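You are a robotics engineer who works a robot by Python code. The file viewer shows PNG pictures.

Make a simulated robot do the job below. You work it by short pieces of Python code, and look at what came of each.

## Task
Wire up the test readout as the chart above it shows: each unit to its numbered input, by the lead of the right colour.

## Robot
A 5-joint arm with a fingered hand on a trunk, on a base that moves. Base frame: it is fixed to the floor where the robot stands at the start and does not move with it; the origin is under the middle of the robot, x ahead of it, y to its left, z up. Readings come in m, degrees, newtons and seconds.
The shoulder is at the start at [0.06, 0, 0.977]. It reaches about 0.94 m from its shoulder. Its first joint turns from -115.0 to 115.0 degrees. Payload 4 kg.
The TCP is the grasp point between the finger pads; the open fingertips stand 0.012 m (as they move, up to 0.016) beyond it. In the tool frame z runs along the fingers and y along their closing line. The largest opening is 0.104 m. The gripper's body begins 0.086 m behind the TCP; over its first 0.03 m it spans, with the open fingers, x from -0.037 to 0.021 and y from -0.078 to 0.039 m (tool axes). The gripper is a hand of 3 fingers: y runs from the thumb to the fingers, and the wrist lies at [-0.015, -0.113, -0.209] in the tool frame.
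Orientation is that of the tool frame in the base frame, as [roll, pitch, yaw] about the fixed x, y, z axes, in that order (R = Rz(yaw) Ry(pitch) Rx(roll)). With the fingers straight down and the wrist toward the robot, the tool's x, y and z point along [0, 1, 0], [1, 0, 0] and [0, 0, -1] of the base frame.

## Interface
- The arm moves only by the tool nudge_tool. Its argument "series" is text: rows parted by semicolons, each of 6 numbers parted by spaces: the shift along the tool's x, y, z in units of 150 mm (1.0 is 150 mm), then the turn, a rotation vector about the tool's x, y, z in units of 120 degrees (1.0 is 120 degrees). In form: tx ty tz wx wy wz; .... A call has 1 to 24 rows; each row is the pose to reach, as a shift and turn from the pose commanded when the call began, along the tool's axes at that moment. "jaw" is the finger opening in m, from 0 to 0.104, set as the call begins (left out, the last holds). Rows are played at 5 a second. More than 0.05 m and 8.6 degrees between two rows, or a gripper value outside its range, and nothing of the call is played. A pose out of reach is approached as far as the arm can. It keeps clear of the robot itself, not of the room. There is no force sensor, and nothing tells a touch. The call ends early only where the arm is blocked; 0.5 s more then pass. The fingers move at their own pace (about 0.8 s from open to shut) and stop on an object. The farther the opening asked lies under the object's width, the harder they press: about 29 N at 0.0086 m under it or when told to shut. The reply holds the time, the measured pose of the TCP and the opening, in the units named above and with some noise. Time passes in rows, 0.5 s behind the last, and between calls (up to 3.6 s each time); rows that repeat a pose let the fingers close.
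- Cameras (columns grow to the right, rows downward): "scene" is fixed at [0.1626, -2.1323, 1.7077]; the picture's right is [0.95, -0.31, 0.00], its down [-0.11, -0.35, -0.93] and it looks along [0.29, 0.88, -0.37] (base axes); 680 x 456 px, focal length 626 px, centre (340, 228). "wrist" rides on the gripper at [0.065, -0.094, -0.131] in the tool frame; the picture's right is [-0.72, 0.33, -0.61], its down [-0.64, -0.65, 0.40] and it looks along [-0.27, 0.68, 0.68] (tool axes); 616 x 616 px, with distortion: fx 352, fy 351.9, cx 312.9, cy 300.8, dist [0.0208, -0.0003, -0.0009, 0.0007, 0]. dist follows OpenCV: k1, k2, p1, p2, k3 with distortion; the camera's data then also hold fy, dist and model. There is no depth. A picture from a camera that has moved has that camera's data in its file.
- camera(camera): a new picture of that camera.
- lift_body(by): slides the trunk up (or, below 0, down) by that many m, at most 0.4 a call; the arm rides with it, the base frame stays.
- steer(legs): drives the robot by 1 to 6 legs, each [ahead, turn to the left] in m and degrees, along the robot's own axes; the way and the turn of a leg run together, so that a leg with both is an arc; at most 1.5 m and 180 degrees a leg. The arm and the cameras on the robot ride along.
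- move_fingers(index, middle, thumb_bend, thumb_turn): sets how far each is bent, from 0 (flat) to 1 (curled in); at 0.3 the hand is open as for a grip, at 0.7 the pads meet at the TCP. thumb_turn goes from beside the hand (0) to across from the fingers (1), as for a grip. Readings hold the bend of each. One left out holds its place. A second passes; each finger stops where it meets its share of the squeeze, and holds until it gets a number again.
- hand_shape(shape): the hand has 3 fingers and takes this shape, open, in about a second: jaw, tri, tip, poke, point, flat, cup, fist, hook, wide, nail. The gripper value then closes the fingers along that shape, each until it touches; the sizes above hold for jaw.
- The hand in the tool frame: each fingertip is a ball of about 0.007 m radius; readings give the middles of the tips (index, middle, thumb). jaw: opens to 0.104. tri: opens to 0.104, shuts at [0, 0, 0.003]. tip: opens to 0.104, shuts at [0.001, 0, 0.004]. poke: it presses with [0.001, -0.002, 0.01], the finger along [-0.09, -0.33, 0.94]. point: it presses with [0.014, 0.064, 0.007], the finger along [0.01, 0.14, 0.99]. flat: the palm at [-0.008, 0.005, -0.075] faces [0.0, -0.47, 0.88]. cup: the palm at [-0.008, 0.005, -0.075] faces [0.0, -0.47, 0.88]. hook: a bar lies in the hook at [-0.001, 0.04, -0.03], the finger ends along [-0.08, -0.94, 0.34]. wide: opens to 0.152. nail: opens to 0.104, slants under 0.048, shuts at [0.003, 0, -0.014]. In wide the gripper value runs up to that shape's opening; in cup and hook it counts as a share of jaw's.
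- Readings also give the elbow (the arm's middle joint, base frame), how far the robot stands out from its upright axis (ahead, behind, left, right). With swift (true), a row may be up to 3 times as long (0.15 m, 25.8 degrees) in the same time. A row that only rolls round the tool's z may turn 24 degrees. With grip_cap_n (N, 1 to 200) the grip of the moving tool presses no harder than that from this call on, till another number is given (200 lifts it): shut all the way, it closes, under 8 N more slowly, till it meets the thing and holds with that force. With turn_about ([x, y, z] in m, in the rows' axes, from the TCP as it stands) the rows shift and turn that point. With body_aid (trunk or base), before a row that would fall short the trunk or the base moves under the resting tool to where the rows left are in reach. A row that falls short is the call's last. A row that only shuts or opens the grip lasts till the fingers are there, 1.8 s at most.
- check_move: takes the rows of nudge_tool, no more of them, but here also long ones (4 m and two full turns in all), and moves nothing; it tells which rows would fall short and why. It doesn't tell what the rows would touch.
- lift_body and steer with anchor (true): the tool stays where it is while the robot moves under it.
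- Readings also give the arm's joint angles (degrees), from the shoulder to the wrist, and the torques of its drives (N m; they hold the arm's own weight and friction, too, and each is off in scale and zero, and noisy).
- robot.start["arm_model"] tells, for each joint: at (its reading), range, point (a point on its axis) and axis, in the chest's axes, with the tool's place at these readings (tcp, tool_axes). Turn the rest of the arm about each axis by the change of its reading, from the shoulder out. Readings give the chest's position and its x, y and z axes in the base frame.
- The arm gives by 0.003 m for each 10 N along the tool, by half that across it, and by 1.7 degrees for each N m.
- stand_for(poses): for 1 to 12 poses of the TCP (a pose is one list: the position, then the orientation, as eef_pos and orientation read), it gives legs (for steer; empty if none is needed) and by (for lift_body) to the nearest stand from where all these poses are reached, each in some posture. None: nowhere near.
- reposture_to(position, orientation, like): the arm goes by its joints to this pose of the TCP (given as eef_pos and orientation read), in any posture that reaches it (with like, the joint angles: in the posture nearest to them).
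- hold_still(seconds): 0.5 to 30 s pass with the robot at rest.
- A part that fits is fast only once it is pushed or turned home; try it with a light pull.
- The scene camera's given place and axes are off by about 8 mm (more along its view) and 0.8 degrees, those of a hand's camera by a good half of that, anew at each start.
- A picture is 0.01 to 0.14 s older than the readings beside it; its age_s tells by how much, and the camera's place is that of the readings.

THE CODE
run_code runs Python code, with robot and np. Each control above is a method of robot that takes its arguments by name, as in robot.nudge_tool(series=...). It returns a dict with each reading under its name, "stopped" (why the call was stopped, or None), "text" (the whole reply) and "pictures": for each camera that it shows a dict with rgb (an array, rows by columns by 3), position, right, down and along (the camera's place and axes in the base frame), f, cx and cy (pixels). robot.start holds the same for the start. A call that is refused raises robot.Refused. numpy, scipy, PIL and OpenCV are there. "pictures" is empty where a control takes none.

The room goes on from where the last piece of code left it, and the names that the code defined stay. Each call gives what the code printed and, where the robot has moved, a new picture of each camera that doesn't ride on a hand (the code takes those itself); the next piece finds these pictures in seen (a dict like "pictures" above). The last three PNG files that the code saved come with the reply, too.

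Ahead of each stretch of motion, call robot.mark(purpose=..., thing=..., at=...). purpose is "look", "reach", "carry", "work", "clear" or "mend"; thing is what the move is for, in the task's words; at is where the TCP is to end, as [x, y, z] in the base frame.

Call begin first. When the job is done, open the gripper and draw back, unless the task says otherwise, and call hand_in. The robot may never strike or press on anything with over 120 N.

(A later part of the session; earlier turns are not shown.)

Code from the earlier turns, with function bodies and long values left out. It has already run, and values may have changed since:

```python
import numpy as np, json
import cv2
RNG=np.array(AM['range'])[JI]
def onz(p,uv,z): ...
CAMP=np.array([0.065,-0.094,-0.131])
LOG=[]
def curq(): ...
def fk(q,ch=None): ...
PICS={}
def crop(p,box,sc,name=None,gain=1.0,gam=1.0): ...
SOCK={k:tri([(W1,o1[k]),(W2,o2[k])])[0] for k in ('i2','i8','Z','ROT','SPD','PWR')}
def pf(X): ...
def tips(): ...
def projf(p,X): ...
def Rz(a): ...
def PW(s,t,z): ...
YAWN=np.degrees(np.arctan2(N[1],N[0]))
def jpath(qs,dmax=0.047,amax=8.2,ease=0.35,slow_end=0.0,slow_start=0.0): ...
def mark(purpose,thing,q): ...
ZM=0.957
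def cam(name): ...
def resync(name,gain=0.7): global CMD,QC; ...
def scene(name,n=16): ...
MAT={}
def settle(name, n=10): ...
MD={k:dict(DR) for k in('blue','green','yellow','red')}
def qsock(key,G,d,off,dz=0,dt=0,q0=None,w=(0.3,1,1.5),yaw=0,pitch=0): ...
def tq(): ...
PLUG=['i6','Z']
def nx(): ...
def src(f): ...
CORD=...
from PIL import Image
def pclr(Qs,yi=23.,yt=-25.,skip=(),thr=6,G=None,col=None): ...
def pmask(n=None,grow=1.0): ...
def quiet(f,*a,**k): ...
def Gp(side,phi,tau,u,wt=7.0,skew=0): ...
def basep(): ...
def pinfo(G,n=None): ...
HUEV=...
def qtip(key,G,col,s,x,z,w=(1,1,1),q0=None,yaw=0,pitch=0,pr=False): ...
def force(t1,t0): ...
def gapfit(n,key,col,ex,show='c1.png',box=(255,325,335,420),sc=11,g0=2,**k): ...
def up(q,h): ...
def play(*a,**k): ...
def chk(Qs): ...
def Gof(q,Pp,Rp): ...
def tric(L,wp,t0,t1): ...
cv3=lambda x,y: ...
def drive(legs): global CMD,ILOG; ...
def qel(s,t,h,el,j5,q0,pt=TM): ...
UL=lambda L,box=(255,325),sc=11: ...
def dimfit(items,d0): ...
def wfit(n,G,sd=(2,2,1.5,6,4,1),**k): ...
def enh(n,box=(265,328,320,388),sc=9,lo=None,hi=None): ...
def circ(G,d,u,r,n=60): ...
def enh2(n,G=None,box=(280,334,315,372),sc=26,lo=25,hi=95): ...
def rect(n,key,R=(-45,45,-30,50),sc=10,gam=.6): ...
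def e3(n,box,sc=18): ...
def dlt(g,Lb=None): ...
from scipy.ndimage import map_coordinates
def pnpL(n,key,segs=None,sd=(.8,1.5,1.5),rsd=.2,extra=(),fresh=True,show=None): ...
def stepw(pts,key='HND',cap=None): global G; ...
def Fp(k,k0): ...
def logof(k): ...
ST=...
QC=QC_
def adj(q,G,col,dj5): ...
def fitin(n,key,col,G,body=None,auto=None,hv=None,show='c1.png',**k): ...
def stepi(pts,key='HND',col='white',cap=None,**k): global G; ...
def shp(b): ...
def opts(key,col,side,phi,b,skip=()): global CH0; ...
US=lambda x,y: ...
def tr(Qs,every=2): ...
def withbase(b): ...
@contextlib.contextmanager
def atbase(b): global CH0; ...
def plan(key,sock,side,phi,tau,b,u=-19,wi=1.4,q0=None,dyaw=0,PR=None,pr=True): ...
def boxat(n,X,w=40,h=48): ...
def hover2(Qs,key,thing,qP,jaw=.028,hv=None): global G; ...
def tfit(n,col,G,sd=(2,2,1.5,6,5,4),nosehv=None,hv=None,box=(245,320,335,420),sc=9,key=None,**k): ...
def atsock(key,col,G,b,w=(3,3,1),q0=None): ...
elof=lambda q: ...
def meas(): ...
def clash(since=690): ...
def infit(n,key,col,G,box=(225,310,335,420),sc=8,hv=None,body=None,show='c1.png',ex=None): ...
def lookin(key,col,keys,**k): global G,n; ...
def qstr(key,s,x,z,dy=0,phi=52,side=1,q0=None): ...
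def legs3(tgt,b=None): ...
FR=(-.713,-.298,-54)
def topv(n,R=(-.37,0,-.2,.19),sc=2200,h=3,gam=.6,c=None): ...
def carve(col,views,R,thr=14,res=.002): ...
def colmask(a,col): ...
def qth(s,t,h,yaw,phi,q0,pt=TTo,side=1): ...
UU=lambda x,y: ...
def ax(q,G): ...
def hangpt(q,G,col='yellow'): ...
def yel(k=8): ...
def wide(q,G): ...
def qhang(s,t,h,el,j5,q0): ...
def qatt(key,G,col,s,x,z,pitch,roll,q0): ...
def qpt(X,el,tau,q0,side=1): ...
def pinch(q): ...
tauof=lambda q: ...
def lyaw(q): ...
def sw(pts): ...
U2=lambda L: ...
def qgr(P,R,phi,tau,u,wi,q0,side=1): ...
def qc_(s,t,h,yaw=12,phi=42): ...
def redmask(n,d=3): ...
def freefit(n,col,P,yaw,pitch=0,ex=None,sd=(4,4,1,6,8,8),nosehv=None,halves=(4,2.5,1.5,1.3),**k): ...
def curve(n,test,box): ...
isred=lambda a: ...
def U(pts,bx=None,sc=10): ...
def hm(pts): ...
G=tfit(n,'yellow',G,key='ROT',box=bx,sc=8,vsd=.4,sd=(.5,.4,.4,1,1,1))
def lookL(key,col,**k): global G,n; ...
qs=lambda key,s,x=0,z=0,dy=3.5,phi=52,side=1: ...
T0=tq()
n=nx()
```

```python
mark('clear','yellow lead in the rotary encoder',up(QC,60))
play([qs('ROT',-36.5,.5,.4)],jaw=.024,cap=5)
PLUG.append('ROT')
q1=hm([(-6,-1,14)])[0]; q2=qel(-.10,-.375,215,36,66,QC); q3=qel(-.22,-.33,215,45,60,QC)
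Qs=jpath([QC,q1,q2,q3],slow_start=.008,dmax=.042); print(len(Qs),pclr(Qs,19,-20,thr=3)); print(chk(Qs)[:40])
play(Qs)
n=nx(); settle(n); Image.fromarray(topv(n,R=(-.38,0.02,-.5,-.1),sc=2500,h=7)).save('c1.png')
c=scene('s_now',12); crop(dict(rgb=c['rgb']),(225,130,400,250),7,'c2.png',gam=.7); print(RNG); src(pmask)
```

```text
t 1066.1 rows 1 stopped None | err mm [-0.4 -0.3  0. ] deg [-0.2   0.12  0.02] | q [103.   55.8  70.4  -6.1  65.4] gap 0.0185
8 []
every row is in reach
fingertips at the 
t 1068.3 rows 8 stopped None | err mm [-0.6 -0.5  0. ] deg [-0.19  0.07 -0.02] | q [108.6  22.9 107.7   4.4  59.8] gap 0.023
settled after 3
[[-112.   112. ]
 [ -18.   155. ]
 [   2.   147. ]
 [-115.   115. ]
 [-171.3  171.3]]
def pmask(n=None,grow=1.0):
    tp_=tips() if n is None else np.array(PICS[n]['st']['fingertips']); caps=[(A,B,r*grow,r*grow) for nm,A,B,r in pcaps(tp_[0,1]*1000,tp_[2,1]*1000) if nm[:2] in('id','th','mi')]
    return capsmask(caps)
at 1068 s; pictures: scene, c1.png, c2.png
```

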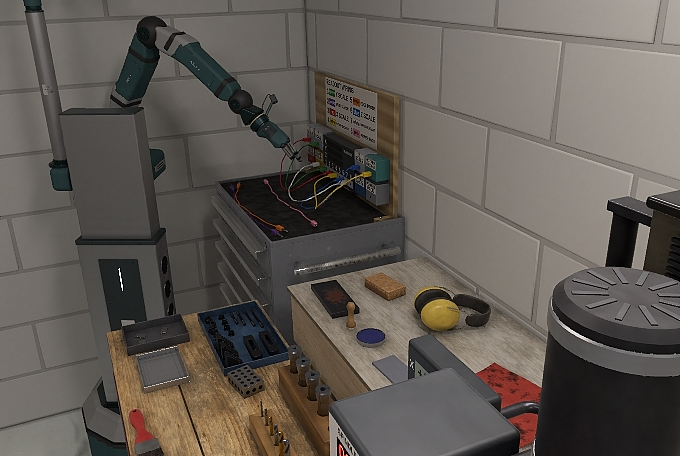

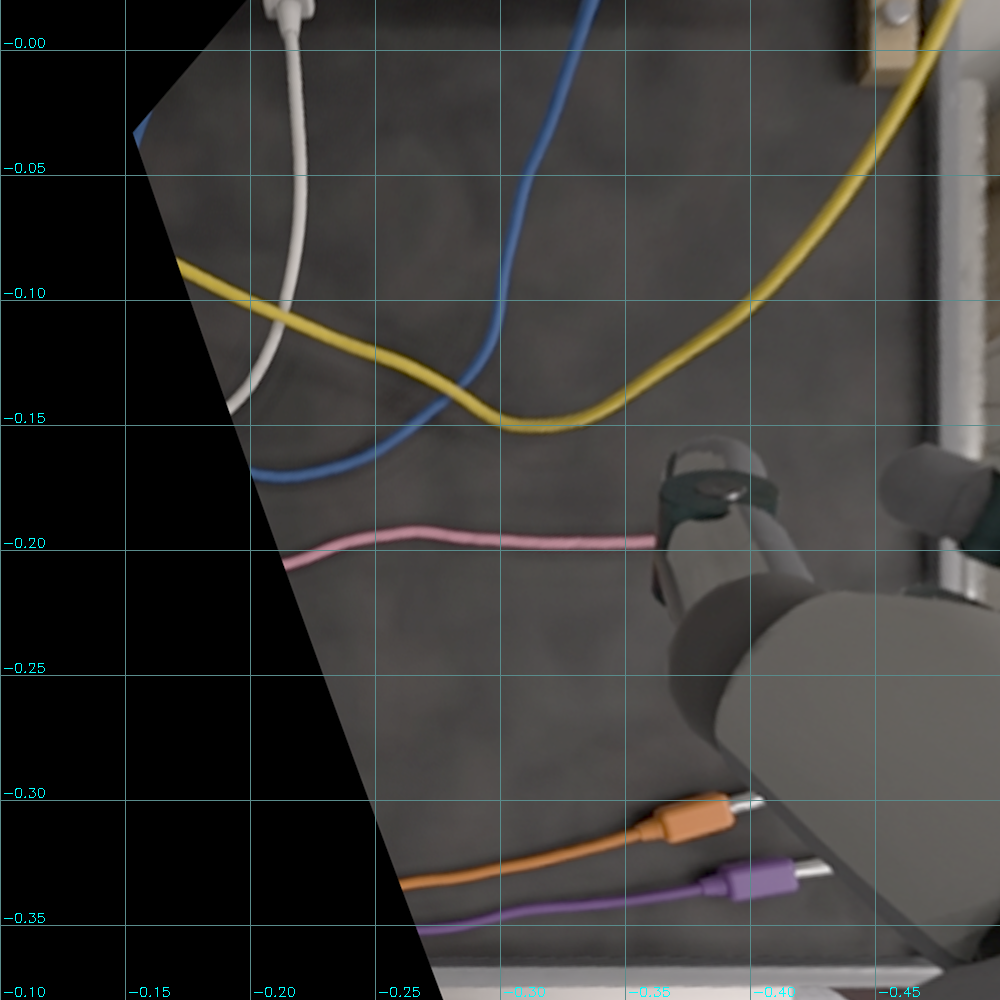

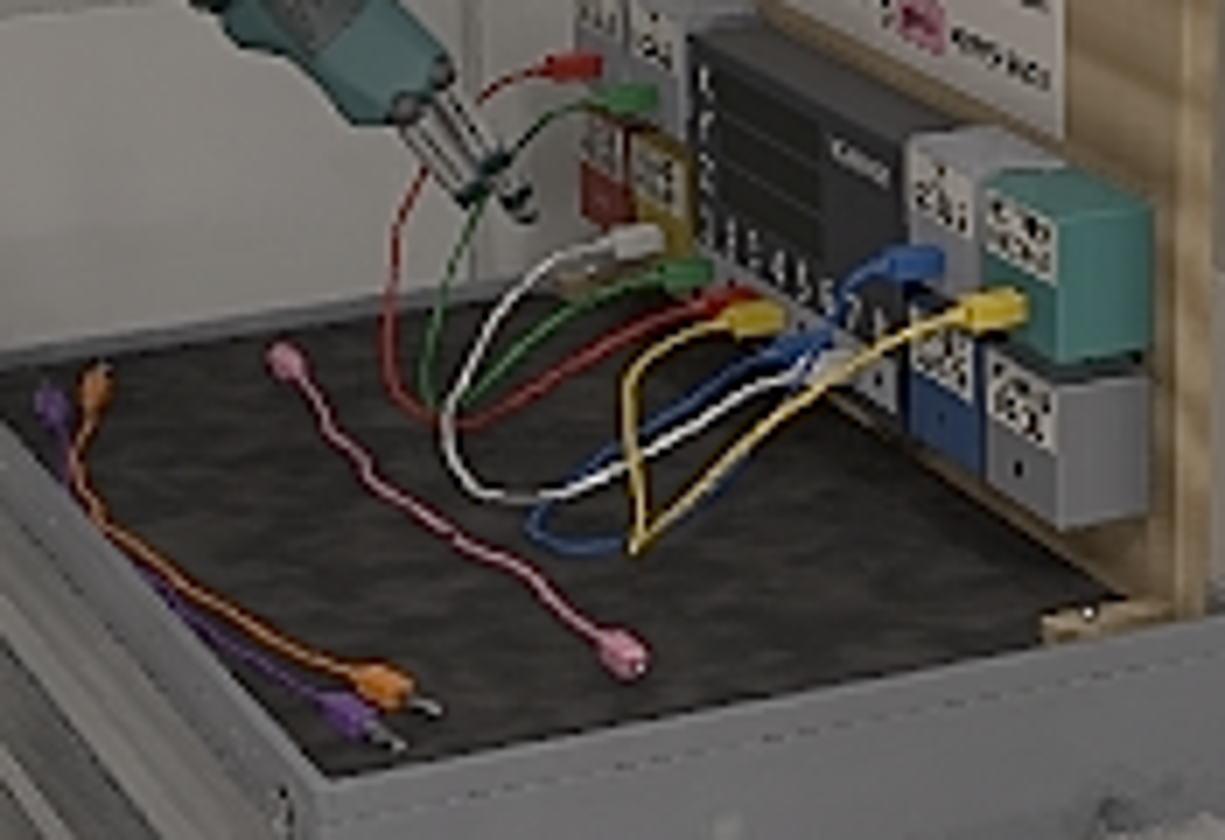

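```python
cw=cam(n)
def cordpts(n,c,tw,ts,step=14,hmax=165):
    cw=cam(n); a=PICS[n]['rgb'].astype(np.float32); m=tw(a)&~pmask(n); ms=cv2.GaussianBlur(ts(c['rgb'].astype(np.float32)).astype(np.float32),(0,0),.8); out=[]; ys_,xs_=np.nonzero(m); P_=np.c_[xs_,ys_].astype(float); used=np.zeros(len(P_),bool)
    for i in range(len(P_)):
        if used[i]: continue
        d=np.linalg.norm(P_-P_[i],axis=1); u=P_[d<step/2].mean(0); used|=d<step
        hh=np.arange(2,hmax,1.); X=np.array([onz(cw,u,ZM+h/1000) for h in hh]); F=np.array([pf(x) for x in X]); uv=projf(c,X+[0,0,.003]*np.array(0)); sc_=map_coordinates(ms,[uv[:,1],uv[:,0]],order=1)*(F[:,0]<-.02)*(F[:,1]>-.46)
        if sc_.max()>.25: out.append(F[np.argmax(sc_)]-[0,0,ZM])
    return np.array(out)
isy=lambda a:(a[...,0]>1.7*a[...,2])&(a[...,1]>1.5*a[...,2])&(a[...,1]>.75*a[...,0])&(a[...,0]>45)
Y=cordpts(n,c,isy,lambda a:(a[...,0]>1.35*a[...,2])&(a[...,1]>1.3*a[...,2])&(a[...,1]>.78*a[...,0])&(a[...,0]>55)); print(Y[np.argsort(-Y[:,1])].round(3).tolist())
```

```text
[[-0.104, -0.182, 0.045], [-0.107, -0.188, 0.042], [-0.109, -0.194, 0.041], [-0.112, -0.201, 0.039], [-0.115, -0.208, 0.037], [-0.118, -0.215, 0.038], [-0.125, -0.224, 0.046], [-0.122, -0.23, 0.029], [-0.126, -0.239, 0.032], [-0.131, -0.248, 0.036], [-0.135, -0.257, 0.038], [-0.139, -0.266, 0.039], [-0.137, -0.276, 0.017], [-0.144, -0.286, 0.021], [-0.151, -0.296, 0.022], [-0.156, -0.307, 0.027], [-0.157, -0.319, 0.034], [-0.162, -0.325, 0.061], [-0.163, -0.33, 0.083], [-0.164, -0.333, 0.105], [-0.164, -0.337, 0.123], [-0.16, -0.343, 0.13], [-0.155, -0.35, 0.136], [-0.122, -0.376, 0.148], [-0.127, -0.377, 0.092], [-0.113, -0.38, 0.153], [-0.12, -0.383, 0.1], [-0.069, -0.384, 0.129], [-0.081, -0.387, 0.123], [-0.112, -0.387, 0.11], [-0.084, -0.401, 0.13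], [-0.074, -0.403, 0.136], [-0.02, -0.404, 0.146], [-0.064, -0.405, 0.142], [-0.039, -0.406, 0.148], [-0.052, -0.406, 0.145], [-0.021, -0.407, 0.159], [-0.023, -0.413, 0.148]]
at 1068 s; pictures: none, as the robot has not moved
```

```python
mk=lambda L:np.array([PW(a,b,ZM+c_) for a,b,c_ in L])
CORD['yellow']=mk([(-.037,-.128,.07),(-.07,-.135,.064),(-.095,-.16,.053),(-.112,-.2,.04),(-.126,-.24,.031),(-.144,-.286,.021),(-.157,-.315,.03),(-.152,-.345,.06),(-.127,-.377,.094),(-.084,-.401,.131),(-.037,-.406,.149)])
b2=basep()
def options(key,col,side,phi,b,tau=1,u=-19,w=1.5):
    d=MD[col]; g=Gp(side,phi,tau,u,w); sol=[]
    with atbase(b):
        for j5 in (-160,-110,-40,40,110,160):
            q0=[b[2]-np.degrees(np.arctan2(pf(SOCK[key])[1]-b[1],-b[0])),50,88,-5,j5]
            q,e=quiet(qsock,key,g,d,-d['Ln'],q0=q0,w=(1e-4,1,1))
            if abs(e[1])+abs(e[2])<6 and np.linalg.norm(fk(q)[0]+fk(q)[1]@g[0]-SOCK[key])<.001 and all(np.abs(q-a).max()>3 for a in sol) and elof(q)>0:
                sol.append(q); q2,_=quiet(qsock,key,g,d,.008,q0=q,w=(1e-4,1,1)); cl=pclr([q2,(q+q2)/2,q],14,-14,skip=tuple(MAT),thr=3)
                print(key,'side',side,'phi',phi,q.round(0),'rpy',e,'el %.0f'%elof(q),[(c_[0],c_[1],c_[2]) for c_ in cl[:4]])
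for key,col in (('PWR','pink'),('i8','pink'),('SPD','purple'),('i2','purple'),('i5','orange'),('EDG','orange')):
    for nm,b in (('FR',FR),('FL2',b2)):
        print('--',key,nm)
        for side in (1,-1):
            for phi in (48,60): options(key,col,side,phi,b)
```

```text
-- PWR FR
PWR side 1 phi 48 [-46.  43. 102.  -2. 114.] rpy [41.7  0.   0. ] el 53 [(-6.8, 'th3', '~yellow')]
PWR side 1 phi 60 [-47.  44. 106. -15. 126.] rpy [48.6  0.   0. ] el 46 [(-3.8, 'th3', '~yellow')]
PWR side -1 phi 48 [ -52.   44.   98.    2. -126.] rpy [-48.6   0.   -0. ] el 54 [(-9.7, 'th3', '~yellow')]
PWR side -1 phi 60 [ -52.   44.  104.  -12. -139.] rpy [-57.2   0.   -0. ] el 46 [(-15.0, 'th3', '~yellow'), (-7.7, 'palmI', '~yellow')]
-- PWR FL2
PWR side 1 phi 48 [102.  68.  56.   7.  72.] rpy [10.7 -0.   0. ] el 40 [(-0.4, 'th3', '~yellow'), (1.9, 'palmI', '~yellow')]
PWR side 1 phi 60 [102.  67.  65. -15.  76.] rpy [ 4.6 -0.   0. ] el 27 [(-4.5, 'palmM', '~yellow'), (-2.8, 'palmI', '~yellow'), (-0.4, 'th3', '~yellow')]
PWR side -1 phi 48 [  98.   67.   60.    7. -169.] rpy [-78.   0.  -0.] el 44 [(1.7, 'palmM', '~blue Z')]
PWR side -1 phi 60 [ 99.  68.  67. -13. 170.] rpy [-98.6   0.   -0. ] el 32 [(-4.2, 'palmI', '~yellow')]
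-- i8 FR
i8 side 1 phi 48 [-60.  44. 102.  -2. 132.] rpy [52.2  0.   0. ] el 53 [(-10.6, 'mid3', '~blue Z'), (-3.3, 'idx3', '~blue Z'), (-2.8, 'palmM', '~blue Z'), (-2.0, 'palmI', '~blue Z')]
i8 side 1 phi 60 [-61.  45. 106. -15. 146.] rpy [62.4  0.   0. ] el 46 [(-14.6, 'palmM', '~blue Z'), (-6.1, 'mid3', '~blue Z'), (-4.8, 'idx3', '~blue Z'), (-4.1, 'palmI', '~blue Z')]
i8 side -1 phi 48 [ -66.   44.   95.    3. -109.] rpy [-38.6   0.   -0. ] el 53 [(-3.6, 'idx2', '~white'), (-2.4, 'idx2', 'in i7'), (-2.0, 'idx1', 'in i7'), (0.2, 'idx3', '~white')]
i8 side -1 phi 60 [ -66.   44.  102.  -11. -120.] rpy [-44.1   0.   -0. ] el 45 [(-3.6, 'idx3', '~white'), (-2.7, 'idx2', '~white'), (0.4, 'idx2', 'in i7'), (0.7, 'idx1', 'in i7')]
-- i8 FL2
i8 side 1 phi 48 [93. 54. 80.  2. 86.] rpy [22.5 -0.   0. ] el 47 [(-1.3, 'idx3', '~blue Z'), (1.4, 'mid3', '~blue Z')]
i8 side 1 phi 60 [ 93.  55.  87. -14.  93.] rpy [22.5 -0.   0. ] el 37 [(0.5, 'idx3', '~blue Z'), (1.7, 'mid3', '~blue Z')]
i8 side -1 phi 48 [  88.   54.   81.    4. -155.] rpy [-66.9   0.   -0. ] el 49 [(-10.2, 'idx3', '~white'), (-7.6, 'idx2', '~white'), (-3.7, 'mid2', '~white'), (-2.5, 'mid3', '~white')]
i8 side -1 phi 60 [  88.   55.   88.  -12. -171.] rpy [-81.    0.6  -0.7] el 41 [(-12.7, 'palmM', '~yellow'), (-11.6, 'palmI', '~white'), (-10.3, 'mid2', '~white'), (-8.6, 'idx3', '~white')]
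-- SPD FR
SPD side 1 phi 48 [-54.  43. 103.  -2. 124.] rpy [47.5  0.   0. ] el 54 [(-13.6, 'palmI', '~yellow'), (-10.9, 'palmM', '~yellow'), (-3.9, 'th3', '~blue Z'), (-0.3, 'mid3', '~yellow')]
SPD side 1 phi 60 [-55.  44. 107. -15. 137.] rpy [56.2  0.   0. ] el 46 [(-12.9, 'palmI', '~yellow'), (-12.4, 'palmM', '~yellow'), (-1.9, 'th3', '~blue Z'), (2.7, 'th2', '~blue Z')]
SPD side -1 phi 48 [ -60.   44.   97.    2. -117.] rpy [-43.1   0.   -0. ] el 53 [(-12.8, 'th3', '~blue Z'), (-7.5, 'mid2', '~blue Z'), (-6.6, 'th2', '~blue Z'), (-6.5, 'mid1', '~blue Z')]
SPD side -1 phi 60 [ -60.   44.  104.  -11. -128.] rpy [-50.   0.  -0.] el 46 [(-10.8, 'idx3', '~blue Z'), (-9.6, 'idx2', '~blue Z'), (-8.6, 'th3', '~blue Z'), (-7.0, 'mid2', '~blue Z')]
-- SPD FL2
SPD side 1 phi 48 [97. 59. 71.  4. 79.] rpy [17.3 -0.   0. ] el 44 [(-10.5, 'th2', '~blue Z'), (-7.8, 'th3', '~blue Z'), (-3.5, 'th1', '~blue Z'), (1.9, 'palmM', '~yellow')]
SPD side 1 phi 60 [ 97.  60.  78. -15.  85.] rpy [15. -0.  0.] el 33 [(-10.3, 'th2', '~blue Z'), (-6.7, 'th3', '~blue Z'), (-3.4, 'th1', '~blue Z'), (-1.1, 'palmM', '~yellow')]
SPD side -1 phi 48 [  92.   59.   73.    5. -161.] rpy [-71.8   0.   -0. ] el 47 [(-7.4, 'th2', '~blue Z'), (-4.5, 'idx3', '~blue Z'), (-2.2, 'idx2', '~blue Z'), (-1.7, 'th3', '~blue Z')]
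-- i2 FR
i2 side 1 phi 48 [-77.  50.  92.  -2. 152.] rpy [65.3  0.   0. ] el 50 [(-9.7, 'mid3', '~red i3'), (-8.7, 'idx2', '~red i3'), (-6.7, 'idx3', '~yellow'), (-4.7, 'mid2', '~red i3')]
i2 side 1 phi 60 [-78.  51.  96. -17. 170.] rpy [80.1  0.   0. ] el 41 [(-9.6, 'mid3', '~red i3'), (-9.0, 'idx2', '~red i3'), (-5.5, 'idx3', '~red i3'), (-0.4, 'palmM', '~red i3')]
i2 side -1 phi 48 [-80.  51.  83.   5. -91.] rpy [-26.2  -0.   -0. ] el 49 [(-2.5, 'idx2', 'in i1'), (-2.3, 'idx1', 'in i1'), (-1.3, 'idx2', '~green i1'), (2.2, 'idx1', '~green i1')]
i2 side -1 phi 60 [-80.  50.  91. -11. -98.] rpy [-27.3  -0.   -0. ] el 40 [(-1.3, 'idx2', '~green i1'), (-0.9, 'idx1', 'in i1'), (-0.4, 'idx2', 'in i1'), (0.0, 'idx3', '~green i1')]
-- i2 FL2
i2 side 1 phi 48 [ 79.  46.  95.   0. 104.] rpy [35.6  0.   0. ] el 52 [(-7.2, 'idx2', 'in i3'), (-6.1, 'idx1', 'in i3'), (-3.6, 'mid3', '~red i3'), (-2.6, 'mid2', '~red i3')]
i2 side 1 phi 60 [ 78.  47. 101. -13. 115.] rpy [40.4  0.   0. ] el 44 [(-5.8, 'mid3', '~red i3'), (-5.1, 'idx2', '~red i3'), (-4.3, 'idx2', 'in i3'), (-3.4, 'idx1', 'in i3')]
i2 side -1 phi 48 [  73.   46.   93.    3. -136.] rpy [-54.5   0.   -0. ] el 53 [(-9.8, 'idx2', '~green i1'), (-9.1, 'idx3', '~green i1'), (-1.3, 'mid3', 'in i1'), (-0.9, 'idx2', 'in i1')]
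i2 side -1 phi 60 [  73.   47.  100.  -11. -150.] rpy [-65.1   0.   -0. ] el 45 [(-11.0, 'idx3', '~green i1'), (-6.8, 'mid2', '~green i1'), (-6.0, 'idx2', '~green i1'), (-4.5, 'mid3', '~green i1')]
-- i5 FR
i5 side 1 phi 48 [-69.  46.  98.  -2. 142.] rpy [58.6  0.   0. ] el 52 [(-8.2, 'idx2', '~blue i6'), (-5.9, 'idx2', 'in i6'), (-5.6, 'mid3', '~blue i6'), (-5.1, 'idx1', '~blue i6')]
i5 side 1 phi 60 [-70.  47. 103. -16. 158.] rpy [71.1  0.   0. ] el 44 [(-7.7, 'idx2', '~blue i6'), (-7.7, 'mid3', '~yellow'), (-6.8, 'mid3', '~blue i6'), (-6.6, 'palmM', '~yellow')]
i5 side -1 phi 48 [ -73.   47.   91.    4. -100.] rpy [-32.5  -0.   -0. ] el 51 [(-4.4, 'idx2', '~yellow'), (-3.1, 'idx1', '~yellow'), (-2.5, 'idx2', 'in i4'), (-2.2, 'idx1', 'in i4')]
i5 side -1 phi 60 [ -73.   46.   98.  -11. -109.] rpy [-35.8   0.   -0. ] el 43 [(-7.5, 'idx2', '~yellow'), (-7.4, 'idx3', '~yellow'), (-5.4, 'idx1', '~yellow'), (-0.2, 'idx1', 'in i4')]
-- i5 FL2
i5 side 1 phi 48 [86. 50. 89.  1. 95.] rpy [29.1 -0.   0. ] el 50 [(-7.1, 'idx2', 'in i6'), (-6.0, 'idx1', 'in i6'), (0.7, 'idx2', '~blue i6'), (0.9, 'idx1', '~blue i6')]
i5 side 1 phi 60 [ 86.  50.  95. -14. 104.] rpy [31.7 -0.   0. ] el 41 [(-4.3, 'idx2', 'in i6'), (-3.7, 'idx1', 'in i6'), (-2.2, 'idx2', '~blue i6'), (-0.9, 'mid3', '~blue i6')]
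i5 side -1 phi 48 [  80.   49.   89.    3. -145.] rpy [-60.6   0.   -0. ] el 51 [(-8.2, 'idx2', '~yellow'), (-5.6, 'idx3', '~yellow'), (-4.3, 'idx1', '~yellow'), (-2.2, 'mid2', '~yellow')]
i5 side -1 phi 60 [  81.   50.   95.  -12. -161.] rpy [-73.4   0.   -0. ] el 43 [(-8.8, 'mid2', '~yellow'), (-8.4, 'palmM', '~red i3'), (-5.7, 'mid3', '~red i3'), (-5.6, 'idx2', '~yellow')]
-- EDG FR
EDG side 1 phi 48 [-90.  62.  70.   0. 170.] rpy [79.5  0.   0. ] el 43 [(-15.2, 'th3', '~green Y'), (-7.2, 'mid1', '~green Y'), (-5.8, 'th2', '~green Y'), (-1.5, 'mid3', '~green Y')]
EDG side 1 phi 60 [ -91.   64.   75.  -19. -168.] rpy [101.1   0.    0. ] el 30 [(-12.8, 'palmM', '~green Y'), (-10.4, 'th2', '~green Y'), (-10.0, 'th3', '~green Y'), (-9.8, 'palmM', '~red X')]
EDG side -1 phi 48 [-92.  65.  57.  10. -75.] rpy [-12.9  -0.   -0. ] el 42 [(-1.2, 'th3', '~green Y'), (-0.1, 'th2', '~green Y'), (0.5, 'palmI', '~red X'), (1.4, 'mid1', '~red X')]
EDG side -1 phi 60 [-92.  63.  69. -12. -78.] rpy [-7.8 -0.  -0. ] el 29 [(-10.6, 'th3', '~green Y'), (-9.5, 'palmI', '~red X'), (-6.8, 'th2', '~green Y'), (1.1, 'mid1', '~red X')]
-- EDG FL2
EDG side 1 phi 48 [ 62.  44. 100.  -1. 125.] rpy [48.1  0.   0. ] el 54 [(-11.3, 'th3', '~red X'), (-6.1, 'th2', '~red X'), (-5.5, 'mid3', '~green Y'), (-4.2, 'palmI', '~green Y')]
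EDG side 1 phi 60 [ 62.  45. 105. -14. 138.] rpy [57.  0.  0.] el 46 [(-11.2, 'th3', '~red X'), (-10.1, 'mid3', '~green Y'), (-7.7, 'palmM', '~red X'), (-6.0, 'th2', '~red X')]
EDG side -1 phi 48 [  57.   45.   95.    4. -116.] rpy [-42.6   0.   -0. ] el 53 [(-14.1, 'th3', '~red X'), (-8.9, 'th2', '~red X')]
EDG side -1 phi 60 [  57.   45.  101.  -10. -127.] rpy [-49.3   0.   -0. ] el 46 [(-14.3, 'th3', '~red X'), (-8.9, 'th2', '~red X')]
at 1068 s; pictures: none, as the robot has not moved
```

```python
prev=None
for l in LOG:
    if 'robot x, y, heading' not in l: continue
    x,y,h=l['robot x, y, heading']; b=np.r_[pf(np.array([x,y,0]))[:2],h-YAWN]
    if prev is not None and abs(b[2]-prev[2])>30: print(l['time_s'],prev.round(2),'->',b.round(2),np.array(l['joint angles'])[[0,1,3,5,6]],'TCP z',l['eef_pos'][2],'out',l['stands out'],l['stopped'])
    prev=b
print(legs3(FR))
for q in ([46,-2,128,14,85],[-12,-6,130,16,100]):
    P,R=fk(q); print((pf(P)-[0,0,ZM]).round(3),(pf(P+R@CAMP)-[0,0,ZM]).round(3))
```

```text
708.2 [-0.72 -0.18  0.19] -> [ -0.71  -0.3  -54.41] [-35.    8.  122.   -7.9 -70.2] TCP z 1.2343 out [0.556, 0.286, 0.356, 0.326] None
872.3 [ -0.71  -0.3  -54.01] -> [-0.96 -0.3  54.99] [-12.   -6.2 130.   16.   99.8] TCP z 1.2589 out [0.548, 0.286, 0.326, 0.326] None
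914.9 [-0.71  0.03 53.09] -> [ -0.71  -0.3  -53.71] [ 46.   -1.6 127.7  14.1  85. ] TCP z 1.2394 out [0.453, 0.286, 0.326, 0.381] None
944.4 [ -0.71  -0.3  -53.71] -> [ -0.81  -0.16 -11.91] [-49.8 -14.4 130.2 -39.6 125. ] TCP z 1.556 out [0.409, 0.286, 0.418, 0.326] None
953.0 [ -0.81  -0.16 -11.91] -> [-0.81 -0.17 65.19] [ 42.  -14.7 130.4 -39.4 124.6] TCP z 1.5567 out [0.467, 0.286, 0.326, 0.358] None
[[-0.217, 0], [0, -117.19], [0.1685, 0]]
[-0.226  0.266  0.281] [-0.278  0.252  0.446]
[-0.595  0.561  0.298] [-0.595  0.504  0.463]
at 1068 s; pictures: none, as the robot has not moved
```

```python
print(ST['time_s'], QC.round(1), curq(), basep(), ST['finger_gap'], PLUG, list(MAT))
qF=np.array([46,-2,128,14,85.]); Qs=jpath([QC,qF]); print(len(Qs),pclr(Qs,19,-20,thr=15)); print(chk(Qs)[:60]); tr(Qs,3)
with atbase(FR):
    Pp,yp=MAT['pinkL']
    for phi,tau in ((48,3),(52,3),(56,3),(52,0)):
        q=qgr(Pp,Rz(yp),phi,tau,-19,.9,[-97,52,110,-40,68]); g=Gof(q,Pp,Rz(yp)); print(q.round(0),end=' '); pinfo(g); print('   ',[c_[:3] for c_ in pclr([q],19,-20,thr=3,skip=('pinkL',))])
```

```text
1068.3 [108.4  22.9 107.7   4.4  60. ] [108.6  22.9 107.7   4.4  59.8] [-0.7142  0.032  63.1897] 0.023 ['i6', 'Z', 'i1', 'i3', 'Y', 'X', 'HND', 'i7', 'i4', 'ROT'] ['pinkL', 'orangeL', 'purpleL', 'pinkR', 'orangeR', 'purpleR']
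15 []
every row is in reach
fingertips at the last pose, as now be
[106.  22. 108.   5.  61.] [-0.211 -0.312  0.22 ] cam [-0.244 -0.241  0.376]
[ 94.  17. 112.   7.  66.] [-0.157 -0.188  0.237] cam [-0.203 -0.133  0.396]
[ 81.  12. 117.   9.  71.] [-0.134 -0.054  0.253] cam [-0.189 -0.018  0.413]
[ 68.   7. 121.  11.  76.] [-0.145  0.08   0.266] cam [-0.204  0.097  0.429]
[ 53.   1. 126.  13.  82.] [-0.191  0.208  0.276] cam [-0.246  0.204  0.441]
[ 46.  -2. 128.  14.  85.] [-0.226  0.266  0.281] cam [-0.278  0.252  0.446]
[-93.  54. 105. -34.  64.] tau 3.0  phi 48.0 skew -4.0 index [-20.  -19.2   0.1] thumb [-18.7  19.1   3.7]
    [(0.8, 'idx1', 'mat'), (2.2, 'th1', 'mat')]
[-93.  55. 106. -39.  67.] tau 3.0  phi 52.0 skew -5.5 index [-20.5 -19.2   0.1] thumb [-18.3  19.1   3.6]
    [(0.8, 'idx1', 'mat'), (2.1, 'th1', 'mat')]
[-93.  56. 106. -44.  70.] tau 3.0  phi 56.0 skew -6.8 index [-20.9 -19.1   0. ] thumb [-17.9  19.    3.5]
    [(0.8, 'idx1', 'mat'), (2.1, 'th1', 'mat')]
[-93.  56. 106. -42.  65.] tau -0.0  phi 52.0 skew -4.3 index [-20.1 -19.3   0.4] thumb [-18.6  19.1   1.9]
    [(0.4, 'th1', 'mat'), (1.1, 'idx1', 'mat')]
at 1068 s; pictures: scene
```

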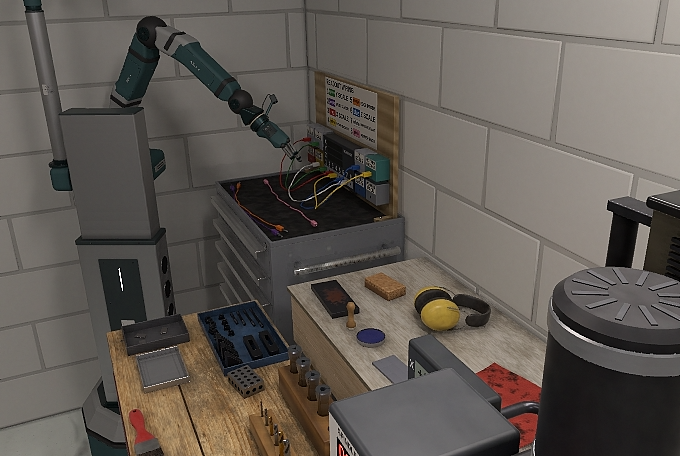

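```python
robot.mark(purpose='reach',thing='pink lead, left plug',at=[round(float(v),4) for v in Pp])
play(Qs); drive(legs3(FR))
qP=qgr(Pp,Rz(yp),52,3,-19,.9,[-93,55,106,-39,67]); qH=up(qP,20)
qA=qel(-.27,.05,110,38,68,qP); qB=np.array([-35,5,128,0,75.])
Qs=jpath([QC,qB,qA,qH],slow_end=.012); print(len(Qs),pclr(Qs,21,-22,thr=8)); print(chk(Qs[:14])[:40]); tr(Qs,4)
```

```text
t 1071.7 rows 15 stopped None | err mm [-1.3 -1.9  0.1] deg [-0.19  0.14 -0.06] | q [ 46.2  -2.3 128.2  14.3  84.8] gap 0.023
1079.6 stopped None base [ -0.7126  -0.2929 -54.1103] err [ 0.3  2.4 -1.4]
33 []
every row is in reach
fingertips at the 
[ 43.  -2. 128.  14.  85.] [-0.704 -0.842  0.281] cam [-0.695 -0.789  0.447]
[ 22.  -1. 128.  12.  82.] [-0.52  -0.822  0.28 ] cam [-0.529 -0.765  0.444]
[  1.   0. 128.   8.  79.] [-0.354 -0.741  0.274] cam [-0.384 -0.684  0.436]
[-20.   3. 128.   4.  77.] [-0.227 -0.607  0.265] cam [-0.278 -0.559  0.424]
[-40.   6. 128.  -1.  74.] [-0.153 -0.438  0.252] cam [-0.223 -0.406  0.407]
[-60.  10. 128.  -8.  72.] [-0.139 -0.254  0.232] cam [-0.223 -0.246  0.384]
[-79.  16. 127. -16.  70.] [-0.186 -0.078  0.2  ] cam [-0.275 -0.098  0.348]
[-94.  31. 126. -29.  68.] [-0.27   0.047  0.11 ] cam [-0.351  0.006  0.257]
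[-93.  52. 107. -37.  67.] [-0.196  0.097  0.031] cam [-0.291  0.048  0.168]
[-93.  52. 107. -37.  67.] [-0.196  0.097  0.031] cam [-0.291  0.048  0.168]
at 1080 s; pictures: scene
```

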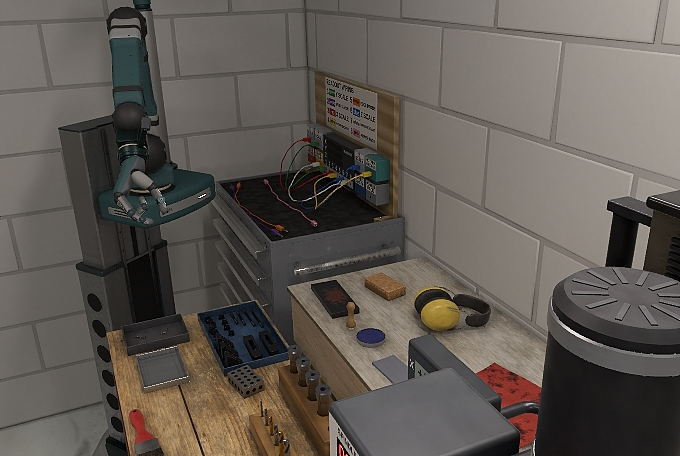

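```python
FRb=basep().copy(); print(HUEV.keys())
n=hover2(Qs,'pinkL','pink lead, left plug',qP,jaw=.024)
```

```text
dict_keys(['green', 'red', 'yellow', 'white', 'blue', 'pink', 'orange', 'purple'])
t 1083.6 rows 17 stopped None | err mm [-0.6  3.1  0.2] deg [0.2  0.08 0.08] | q [-40.3   5.8 127.9  -1.1  74.6] gap 0.023
t 1087.3 rows 16 stopped None | err mm [-1.2  5.   1.4] deg [0.3  0.05 0.18] | q [-93.7  51.8 106.6 -36.9  67.4] gap 0.0232
w535 [[-0.0003, 0.0187, 0.0043], [-0.0091, -0.0039, -0.0466], [0.0, -0.0197, 0.0022]]
flat [-0.1956  0.1188] yaw 86.2 moved [-0.3  0.1] -1.1 rms 23.7
theta 138.9 nose down 35.9 left side down -38.2 front XHD [ -9.9 -17.2  22.3] index [-14.3 -19.2  21.2] thumb [-13.   19.1  24.8]
efit [ 0.  -0.1  0.  -0.1 -0.  -0.2 -0. ] sd [0.6 1.8 0.5 3.  3.  6.6 0.2] n 9 0 rms px 0.21
tau 3.1  phi 52.2 skew -3.9 index [-14.2 -19.1  21.2] thumb [-13.1  19.1  24.8]
[85.9 -0.  -0.1] [-0.1954  0.1188  0.0075]
at 1087 s; pictures: scene, c2.png, c1.png
```

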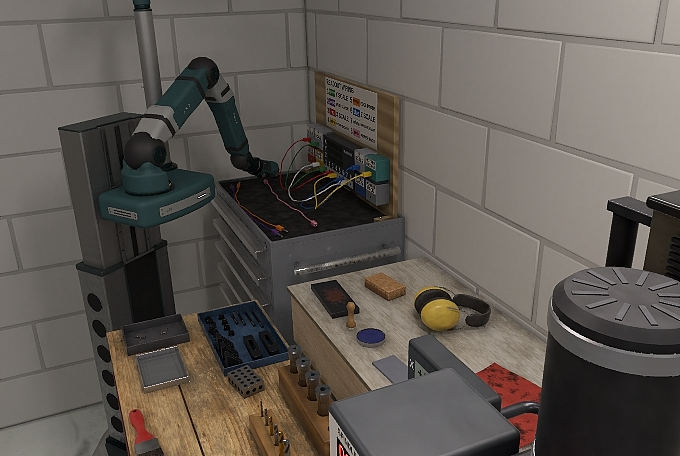

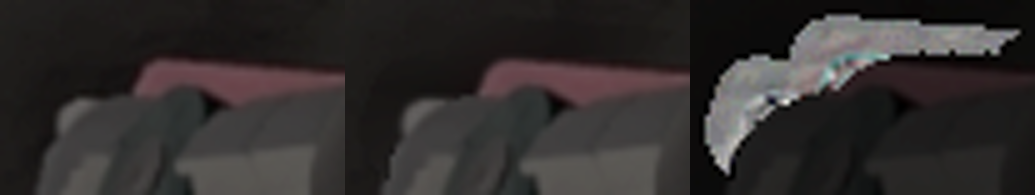

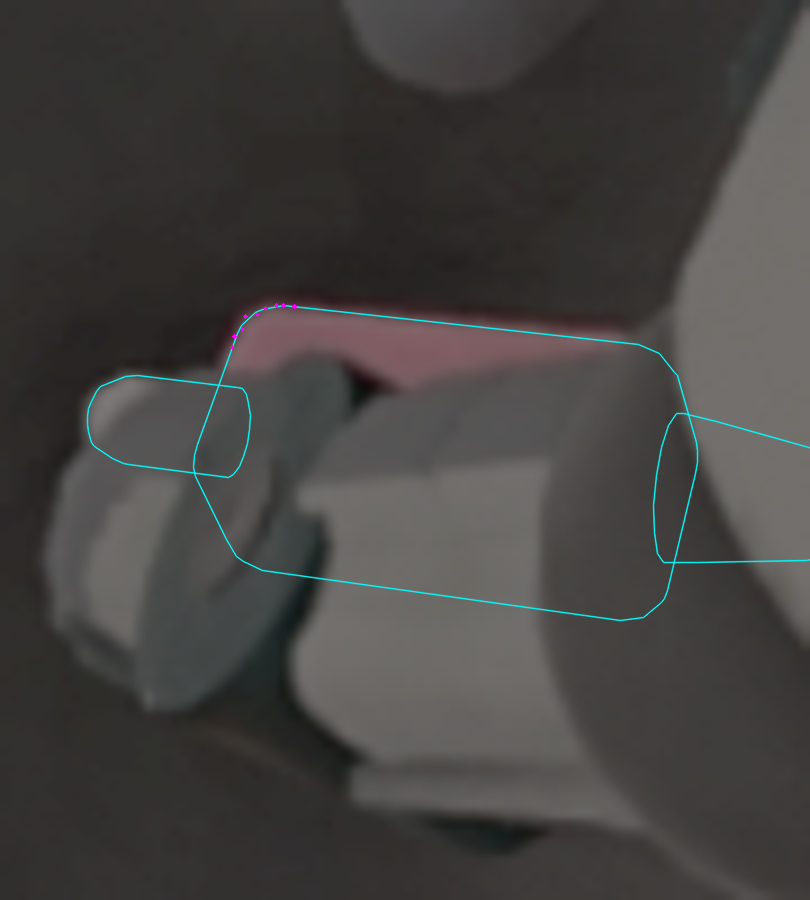

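```python
def pick(key,phi,tau,u=-19.5,wi=.9,side=1,yaw=None,jaw=.021,nosehv=None,box=(225,310,335,420),sc=8):
    global G,n
    resync(n,1); P_,y_=MAT[key]; y_=y_ if yaw is None else YAWN+yaw
    qP=qgr(P_,Rz(y_),phi,tau,u,wi,QC,side=side); g=Gof(qP,P_,Rz(y_)); pinfo(g); print([c_[:3] for c_ in pclr([qP],17,-18,thr=2,skip=(key,))])
    play([up(qP,9),up(qP,2),qP],jaw=jaw,cap=6.5); play([qP],jaw=0,cap=6.5)
    n=nx(); settle(n); print('gap',ST['finger_gap']); G=tfit(n,key[:-1],g,sd=(2,2,1,4,4,4),nosehv=nosehv,box=box,sc=sc)
pick('pinkL',52,1.5,yaw=87.5)
```

```text
tau 1.5  phi 52.0 skew -5.1 index [-20.8 -19.2   0.2] thumb [-18.9  19.1   2.7]
[(1.0, 'idx1', 'mat'), (1.2, 'th1', 'mat')]
t 1088.1 rows 3 stopped None | err mm [-0.5 -1.1  1.4] deg [-0.38  0.   -0.01] | q [-93.2  54.7 106.3 -40.2  65.7] gap 0.0212
t 1089.4 rows 1 stopped None | err mm [-0.5 -1.   1.7] deg [-0.29  0.12 -0.01] | q [-93.2  54.6 106.3 -40.1  65.8] gap 0.0121
gap 0.0121
tfit [ 0.9  0.2 -0.5 -0.3 -0.4 -0.3 -0. ] sd [0.5 0.4 0.6 2.7 2.6 2.  0.1] n 45 0 rms px 0.18
tau 1.8  phi 51.6 skew -4.8 index [-21.2 -10.8   2.2] thumb [-20.8  12.5   3.5]
at 1089 s; pictures: scene, c1.png
```

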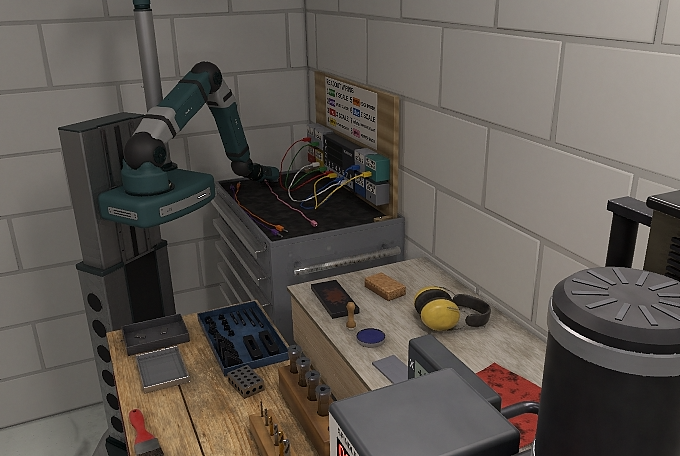

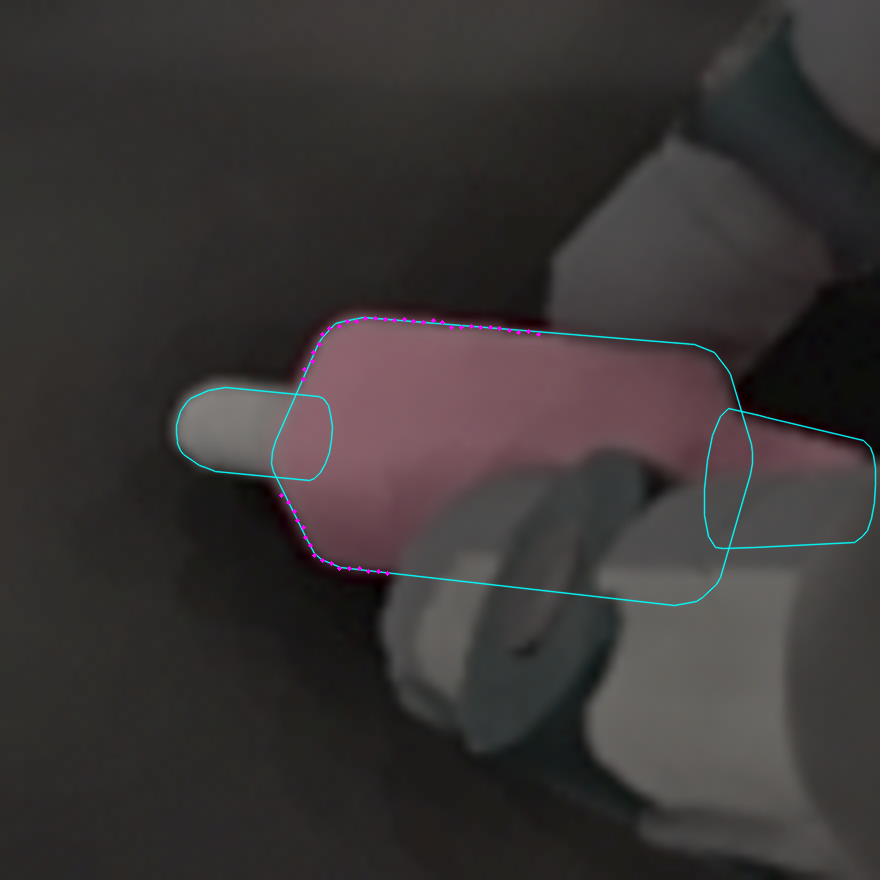

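```python
print(force(tq(),T0))
q=up(QC,-2.0); play([QC,q],jaw=.017,cap=6.5); play([q],jaw=0,cap=6.5)
n=nx(); settle(n); print('gap',ST['finger_gap'],tips().round(4)); G=tfit(n,'pink',G,sd=(2,2,2,3,3,4),nosehv=(-.33,-.33,-.33),box=(225,310,335,420),sc=8)
WR=(1e-4,1,1)
qS=qtip('i8',G,'pink',-12,0,0,w=WR,q0=[-61,44,104,-8,138],pr=True); print(pclr([qS],12,-12,thr=3))
```

```text
[ 5.9 -6.8 -4.5]
t 1090.5 rows 2 stopped None | err mm [ 0.3 -1.1  2.4] deg [-0.25  0.06 -0.04] | q [-93.2  54.9 106.1 -40.2  65.8] gap 0.0147
t 1091.3 rows 1 stopped None | err mm [ 0.4 -1.1  2.5] deg [-0.21  0.02 -0.04] | q [-93.2  54.9 106.1 -40.3  65.8] gap 0.0115
gap 0.0115 [[ 0.0013  0.0106  0.0039]
 [-0.0081 -0.0033 -0.0496]
 [ 0.0008 -0.0139  0.0032]]
tfit [ 1.2 -0.6  0.3 -0.5  6.2 -4.6  0.2] sd [0.5 0.5 0.7 2.2 1.3 1.1 0.1] n 46 6 rms px 0.26
tau 2.2  phi 57.6 skew -0.0 index [-20.8 -11.2   1.7] thumb [-21.7  13.3   2.6]
[-61.5  42.3 110.7 -15.9 143.7] [59.3  0.   0. ]
[(-7.8, 'idx3', '~blue Z', 0), (-2.5, 'mid3', '~blue Z', 0)]
at 1092 s; pictures: scene, c1.png
```

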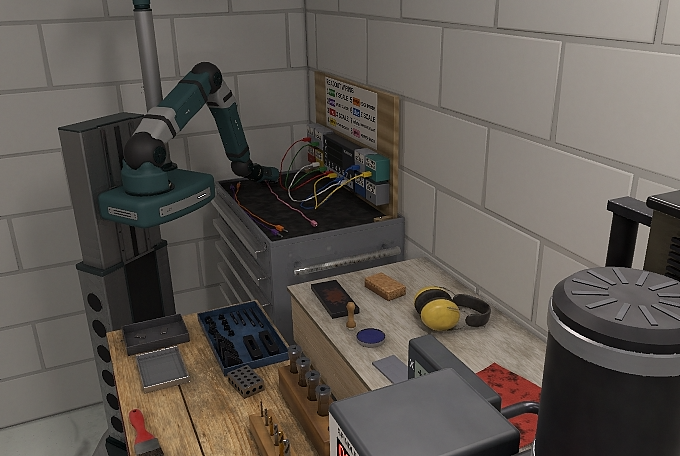

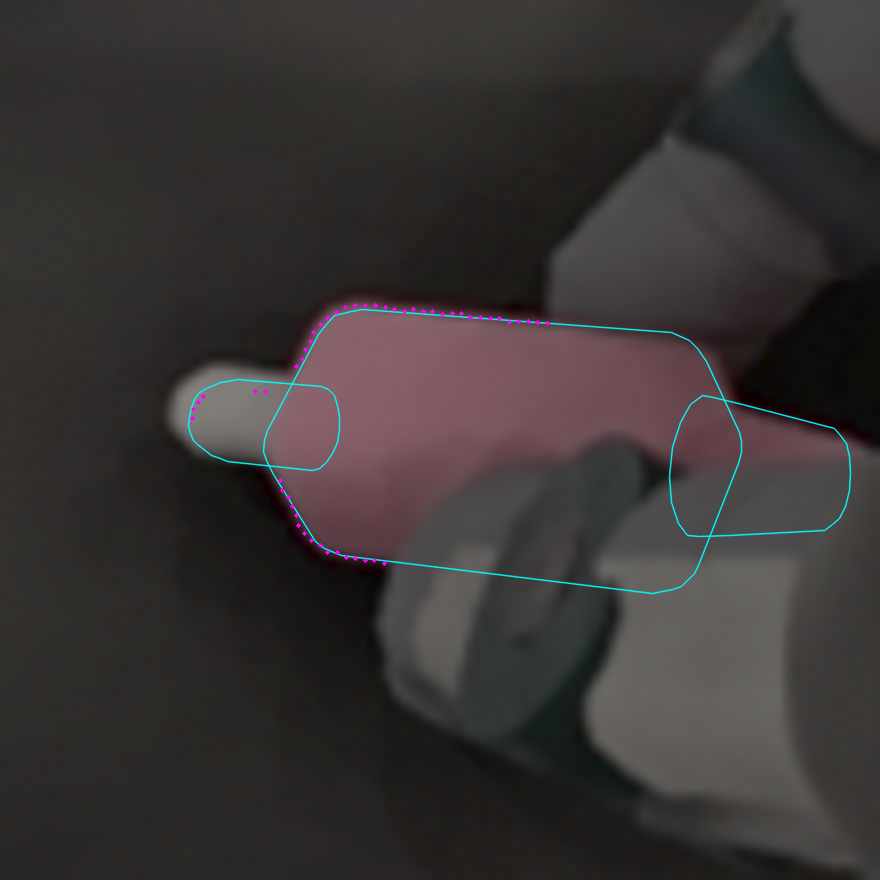

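```python
bx=(225,310,335,420)
G=tfit(n,'pink',G,sd=(2,2,2,4,6,6),nose=U([(169,412),(185,379),(215,365),(260,370),(190,447),(225,460),(258,465)],bx,8),box=bx,sc=8,halves=(2,1.3))
def carry(key,col,q0,W,s0=-12,dmax=.042,pre=(-45,-6,12)):
    qS=qtip(key,G,col,s0,0,0,w=WR,q0=q0,pr=True); q2=qtip(key,G,col,*pre,w=WR,q0=qS); qs_=[up(QC,18)]; m=len(W)+1
    for i,(s_,t_,h_) in enumerate(W):
        f=((i+1)/m)**1.2; qs_.append(qel(s_,t_,h_,elof(QC)+(elof(qS)-elof(QC))*f,QC[4]+(qS[4]-QC[4])*f,qs_[-1]))
    Qs=[up(QC,6),up(QC,18)]+jpath(qs_+[q2,qS],dmax=dmax,slow_end=.01); print(len(Qs),pclr(Qs,12,-12,thr=3,G=G,col=col,skip=tuple(MAT))); print(chk(Qs[:len(Qs)//2])[:30]); return Qs
MAT.pop('pinkL',None)
Qs=carry('i8','pink',[-61,44,104,-8,138],[(-.21,.06,80),(-.245,-.05,170),(-.24,-.17,170),(-.15,-.225,125)]); tr(Qs,3)
```

```text
tfit [-1.   0.3  0.2  0.4 -7.5  3.9 -0. ] sd [0.5 0.4 0.6 2.7 1.7 1.2 0.1] n 46 7 rms px 0.16
tau 1.3  phi 50.3 skew -4.2 index [-20.4 -11.3   1.9] thumb [-19.5  13.2   2.6]
[-61.1  41.2 106.2  -2.4 137.9] [55.3  0.   0. ]
19 [(-10.5, 'idx3', '~blue Z', 17), (-1.2, 'mid3', '~blue Z', 18), (2.1, 'idx2', '~blue Z', 17)]
every row is in reach
fingerti
[-93.  55. 106. -40.  66.] [-0.196  0.096  0.015] cam [-0.294  0.046  0.149]
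[-92.  42. 116. -35.  75.] [-0.208  0.062  0.076] cam [-0.294  0.012  0.219]
[-87.  21. 132. -26.  86.] [-0.238 -0.022  0.16 ] cam [-0.313 -0.069  0.31 ]
[-76.  11. 143. -22. 100.] [-0.247 -0.14   0.173] cam [-0.312 -0.182  0.328]
[-66.  18. 137. -17. 115.] [-0.187 -0.213  0.146] cam [-0.246 -0.258  0.303]
[-63.  32. 120.  -8. 135.] [-0.105 -0.243  0.098] cam [-0.158 -0.3    0.253]
[-61.  41. 106.  -2. 138.] [-0.045 -0.255  0.072] cam [-0.097 -0.313  0.227]
[-61.  41. 106.  -2. 138.] [-0.045 -0.255  0.072] cam [-0.097 -0.313  0.227]
at 1092 s; pictures: scene, c1.png
```

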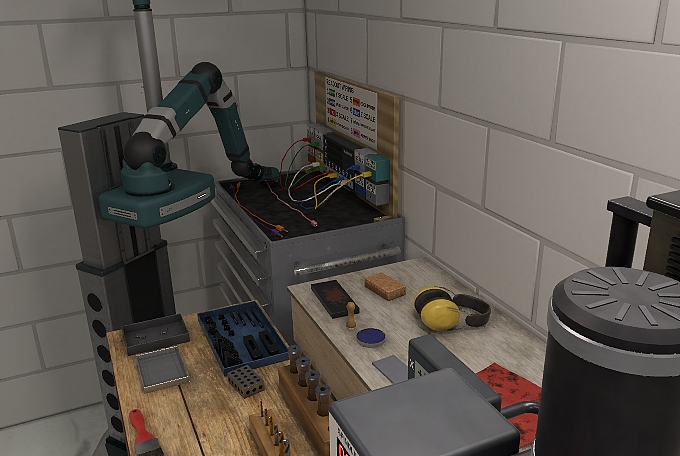

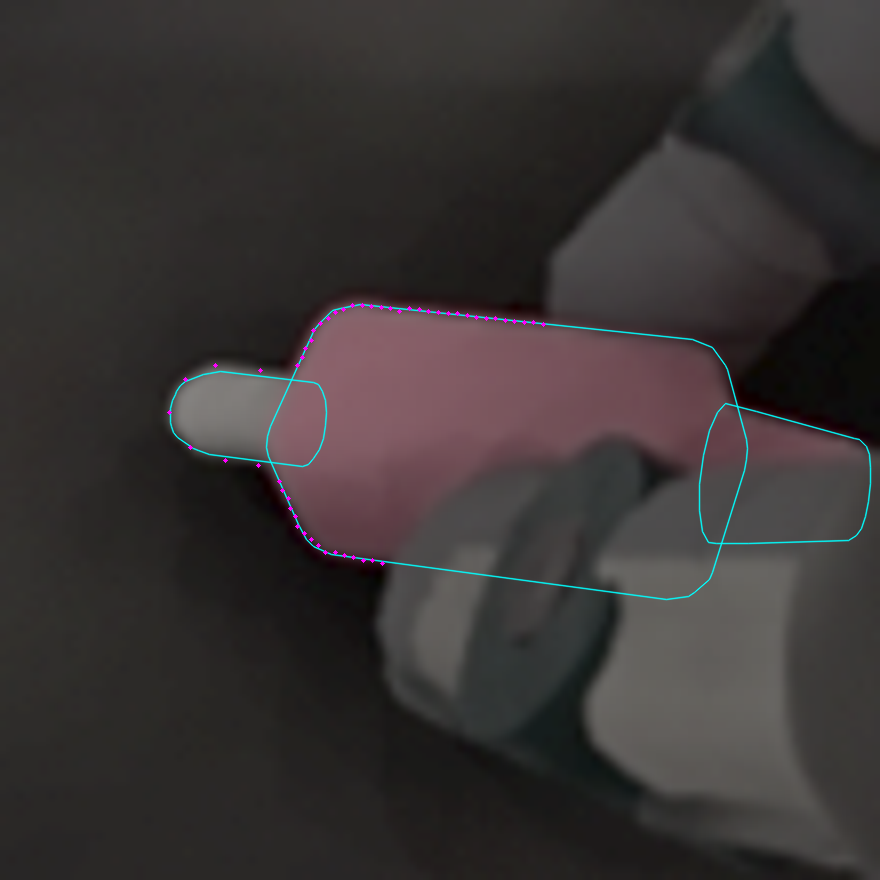

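```python
Qs=carry('i8','pink',[-61,44,104,-8,138],[(-.21,.06,80),(-.245,-.05,170),(-.24,-.16,170),(-.15,-.215,125)],pre=(-42,-18,14))
mark('carry','pink lead, left plug to input 8',Qs[-1])
play(Qs[:14]); n=nx(); settle(n); print(ST['finger_gap']); G=tfit(n,'pink',G,sd=(1.5,1,1,3,5,4),box=bx,sc=8)
c=scene('s_now',6); crop(dict(rgb=c['rgb']),(225,120,400,250),6,'c2.png',gam=.7)
```

```text
[-61.1  41.2 106.2  -2.4 137.9] [55.3  0.   0. ]
19 [(-9.2, 'idx3', '~blue Z', 17), (-1.2, 'mid3', '~blue Z', 18)]
every row is in reach
fingerti
t 1095.1 rows 14 stopped None | err mm [-1.7 -0.8  1.5] deg [-0.02  0.01 -0.15] | q [-65.2  24.3 129.3 -14.1 121.8] gap 0.0126
settled after 2
0.0126
tfit [ 0.1 -0.2  0.   0.4 -3.4 -2.6 -0. ] sd [0.4 0.4 0.6 2.4 2.7 2.  0.1] n 44 0 rms px 0.27
tau 0.9  phi 46.9 skew -1.7 index [-19.9 -11.2   2.1] thumb [-20.9  11.9   1.9]
at 1095 s; pictures: scene, c1.png, c2.png
```

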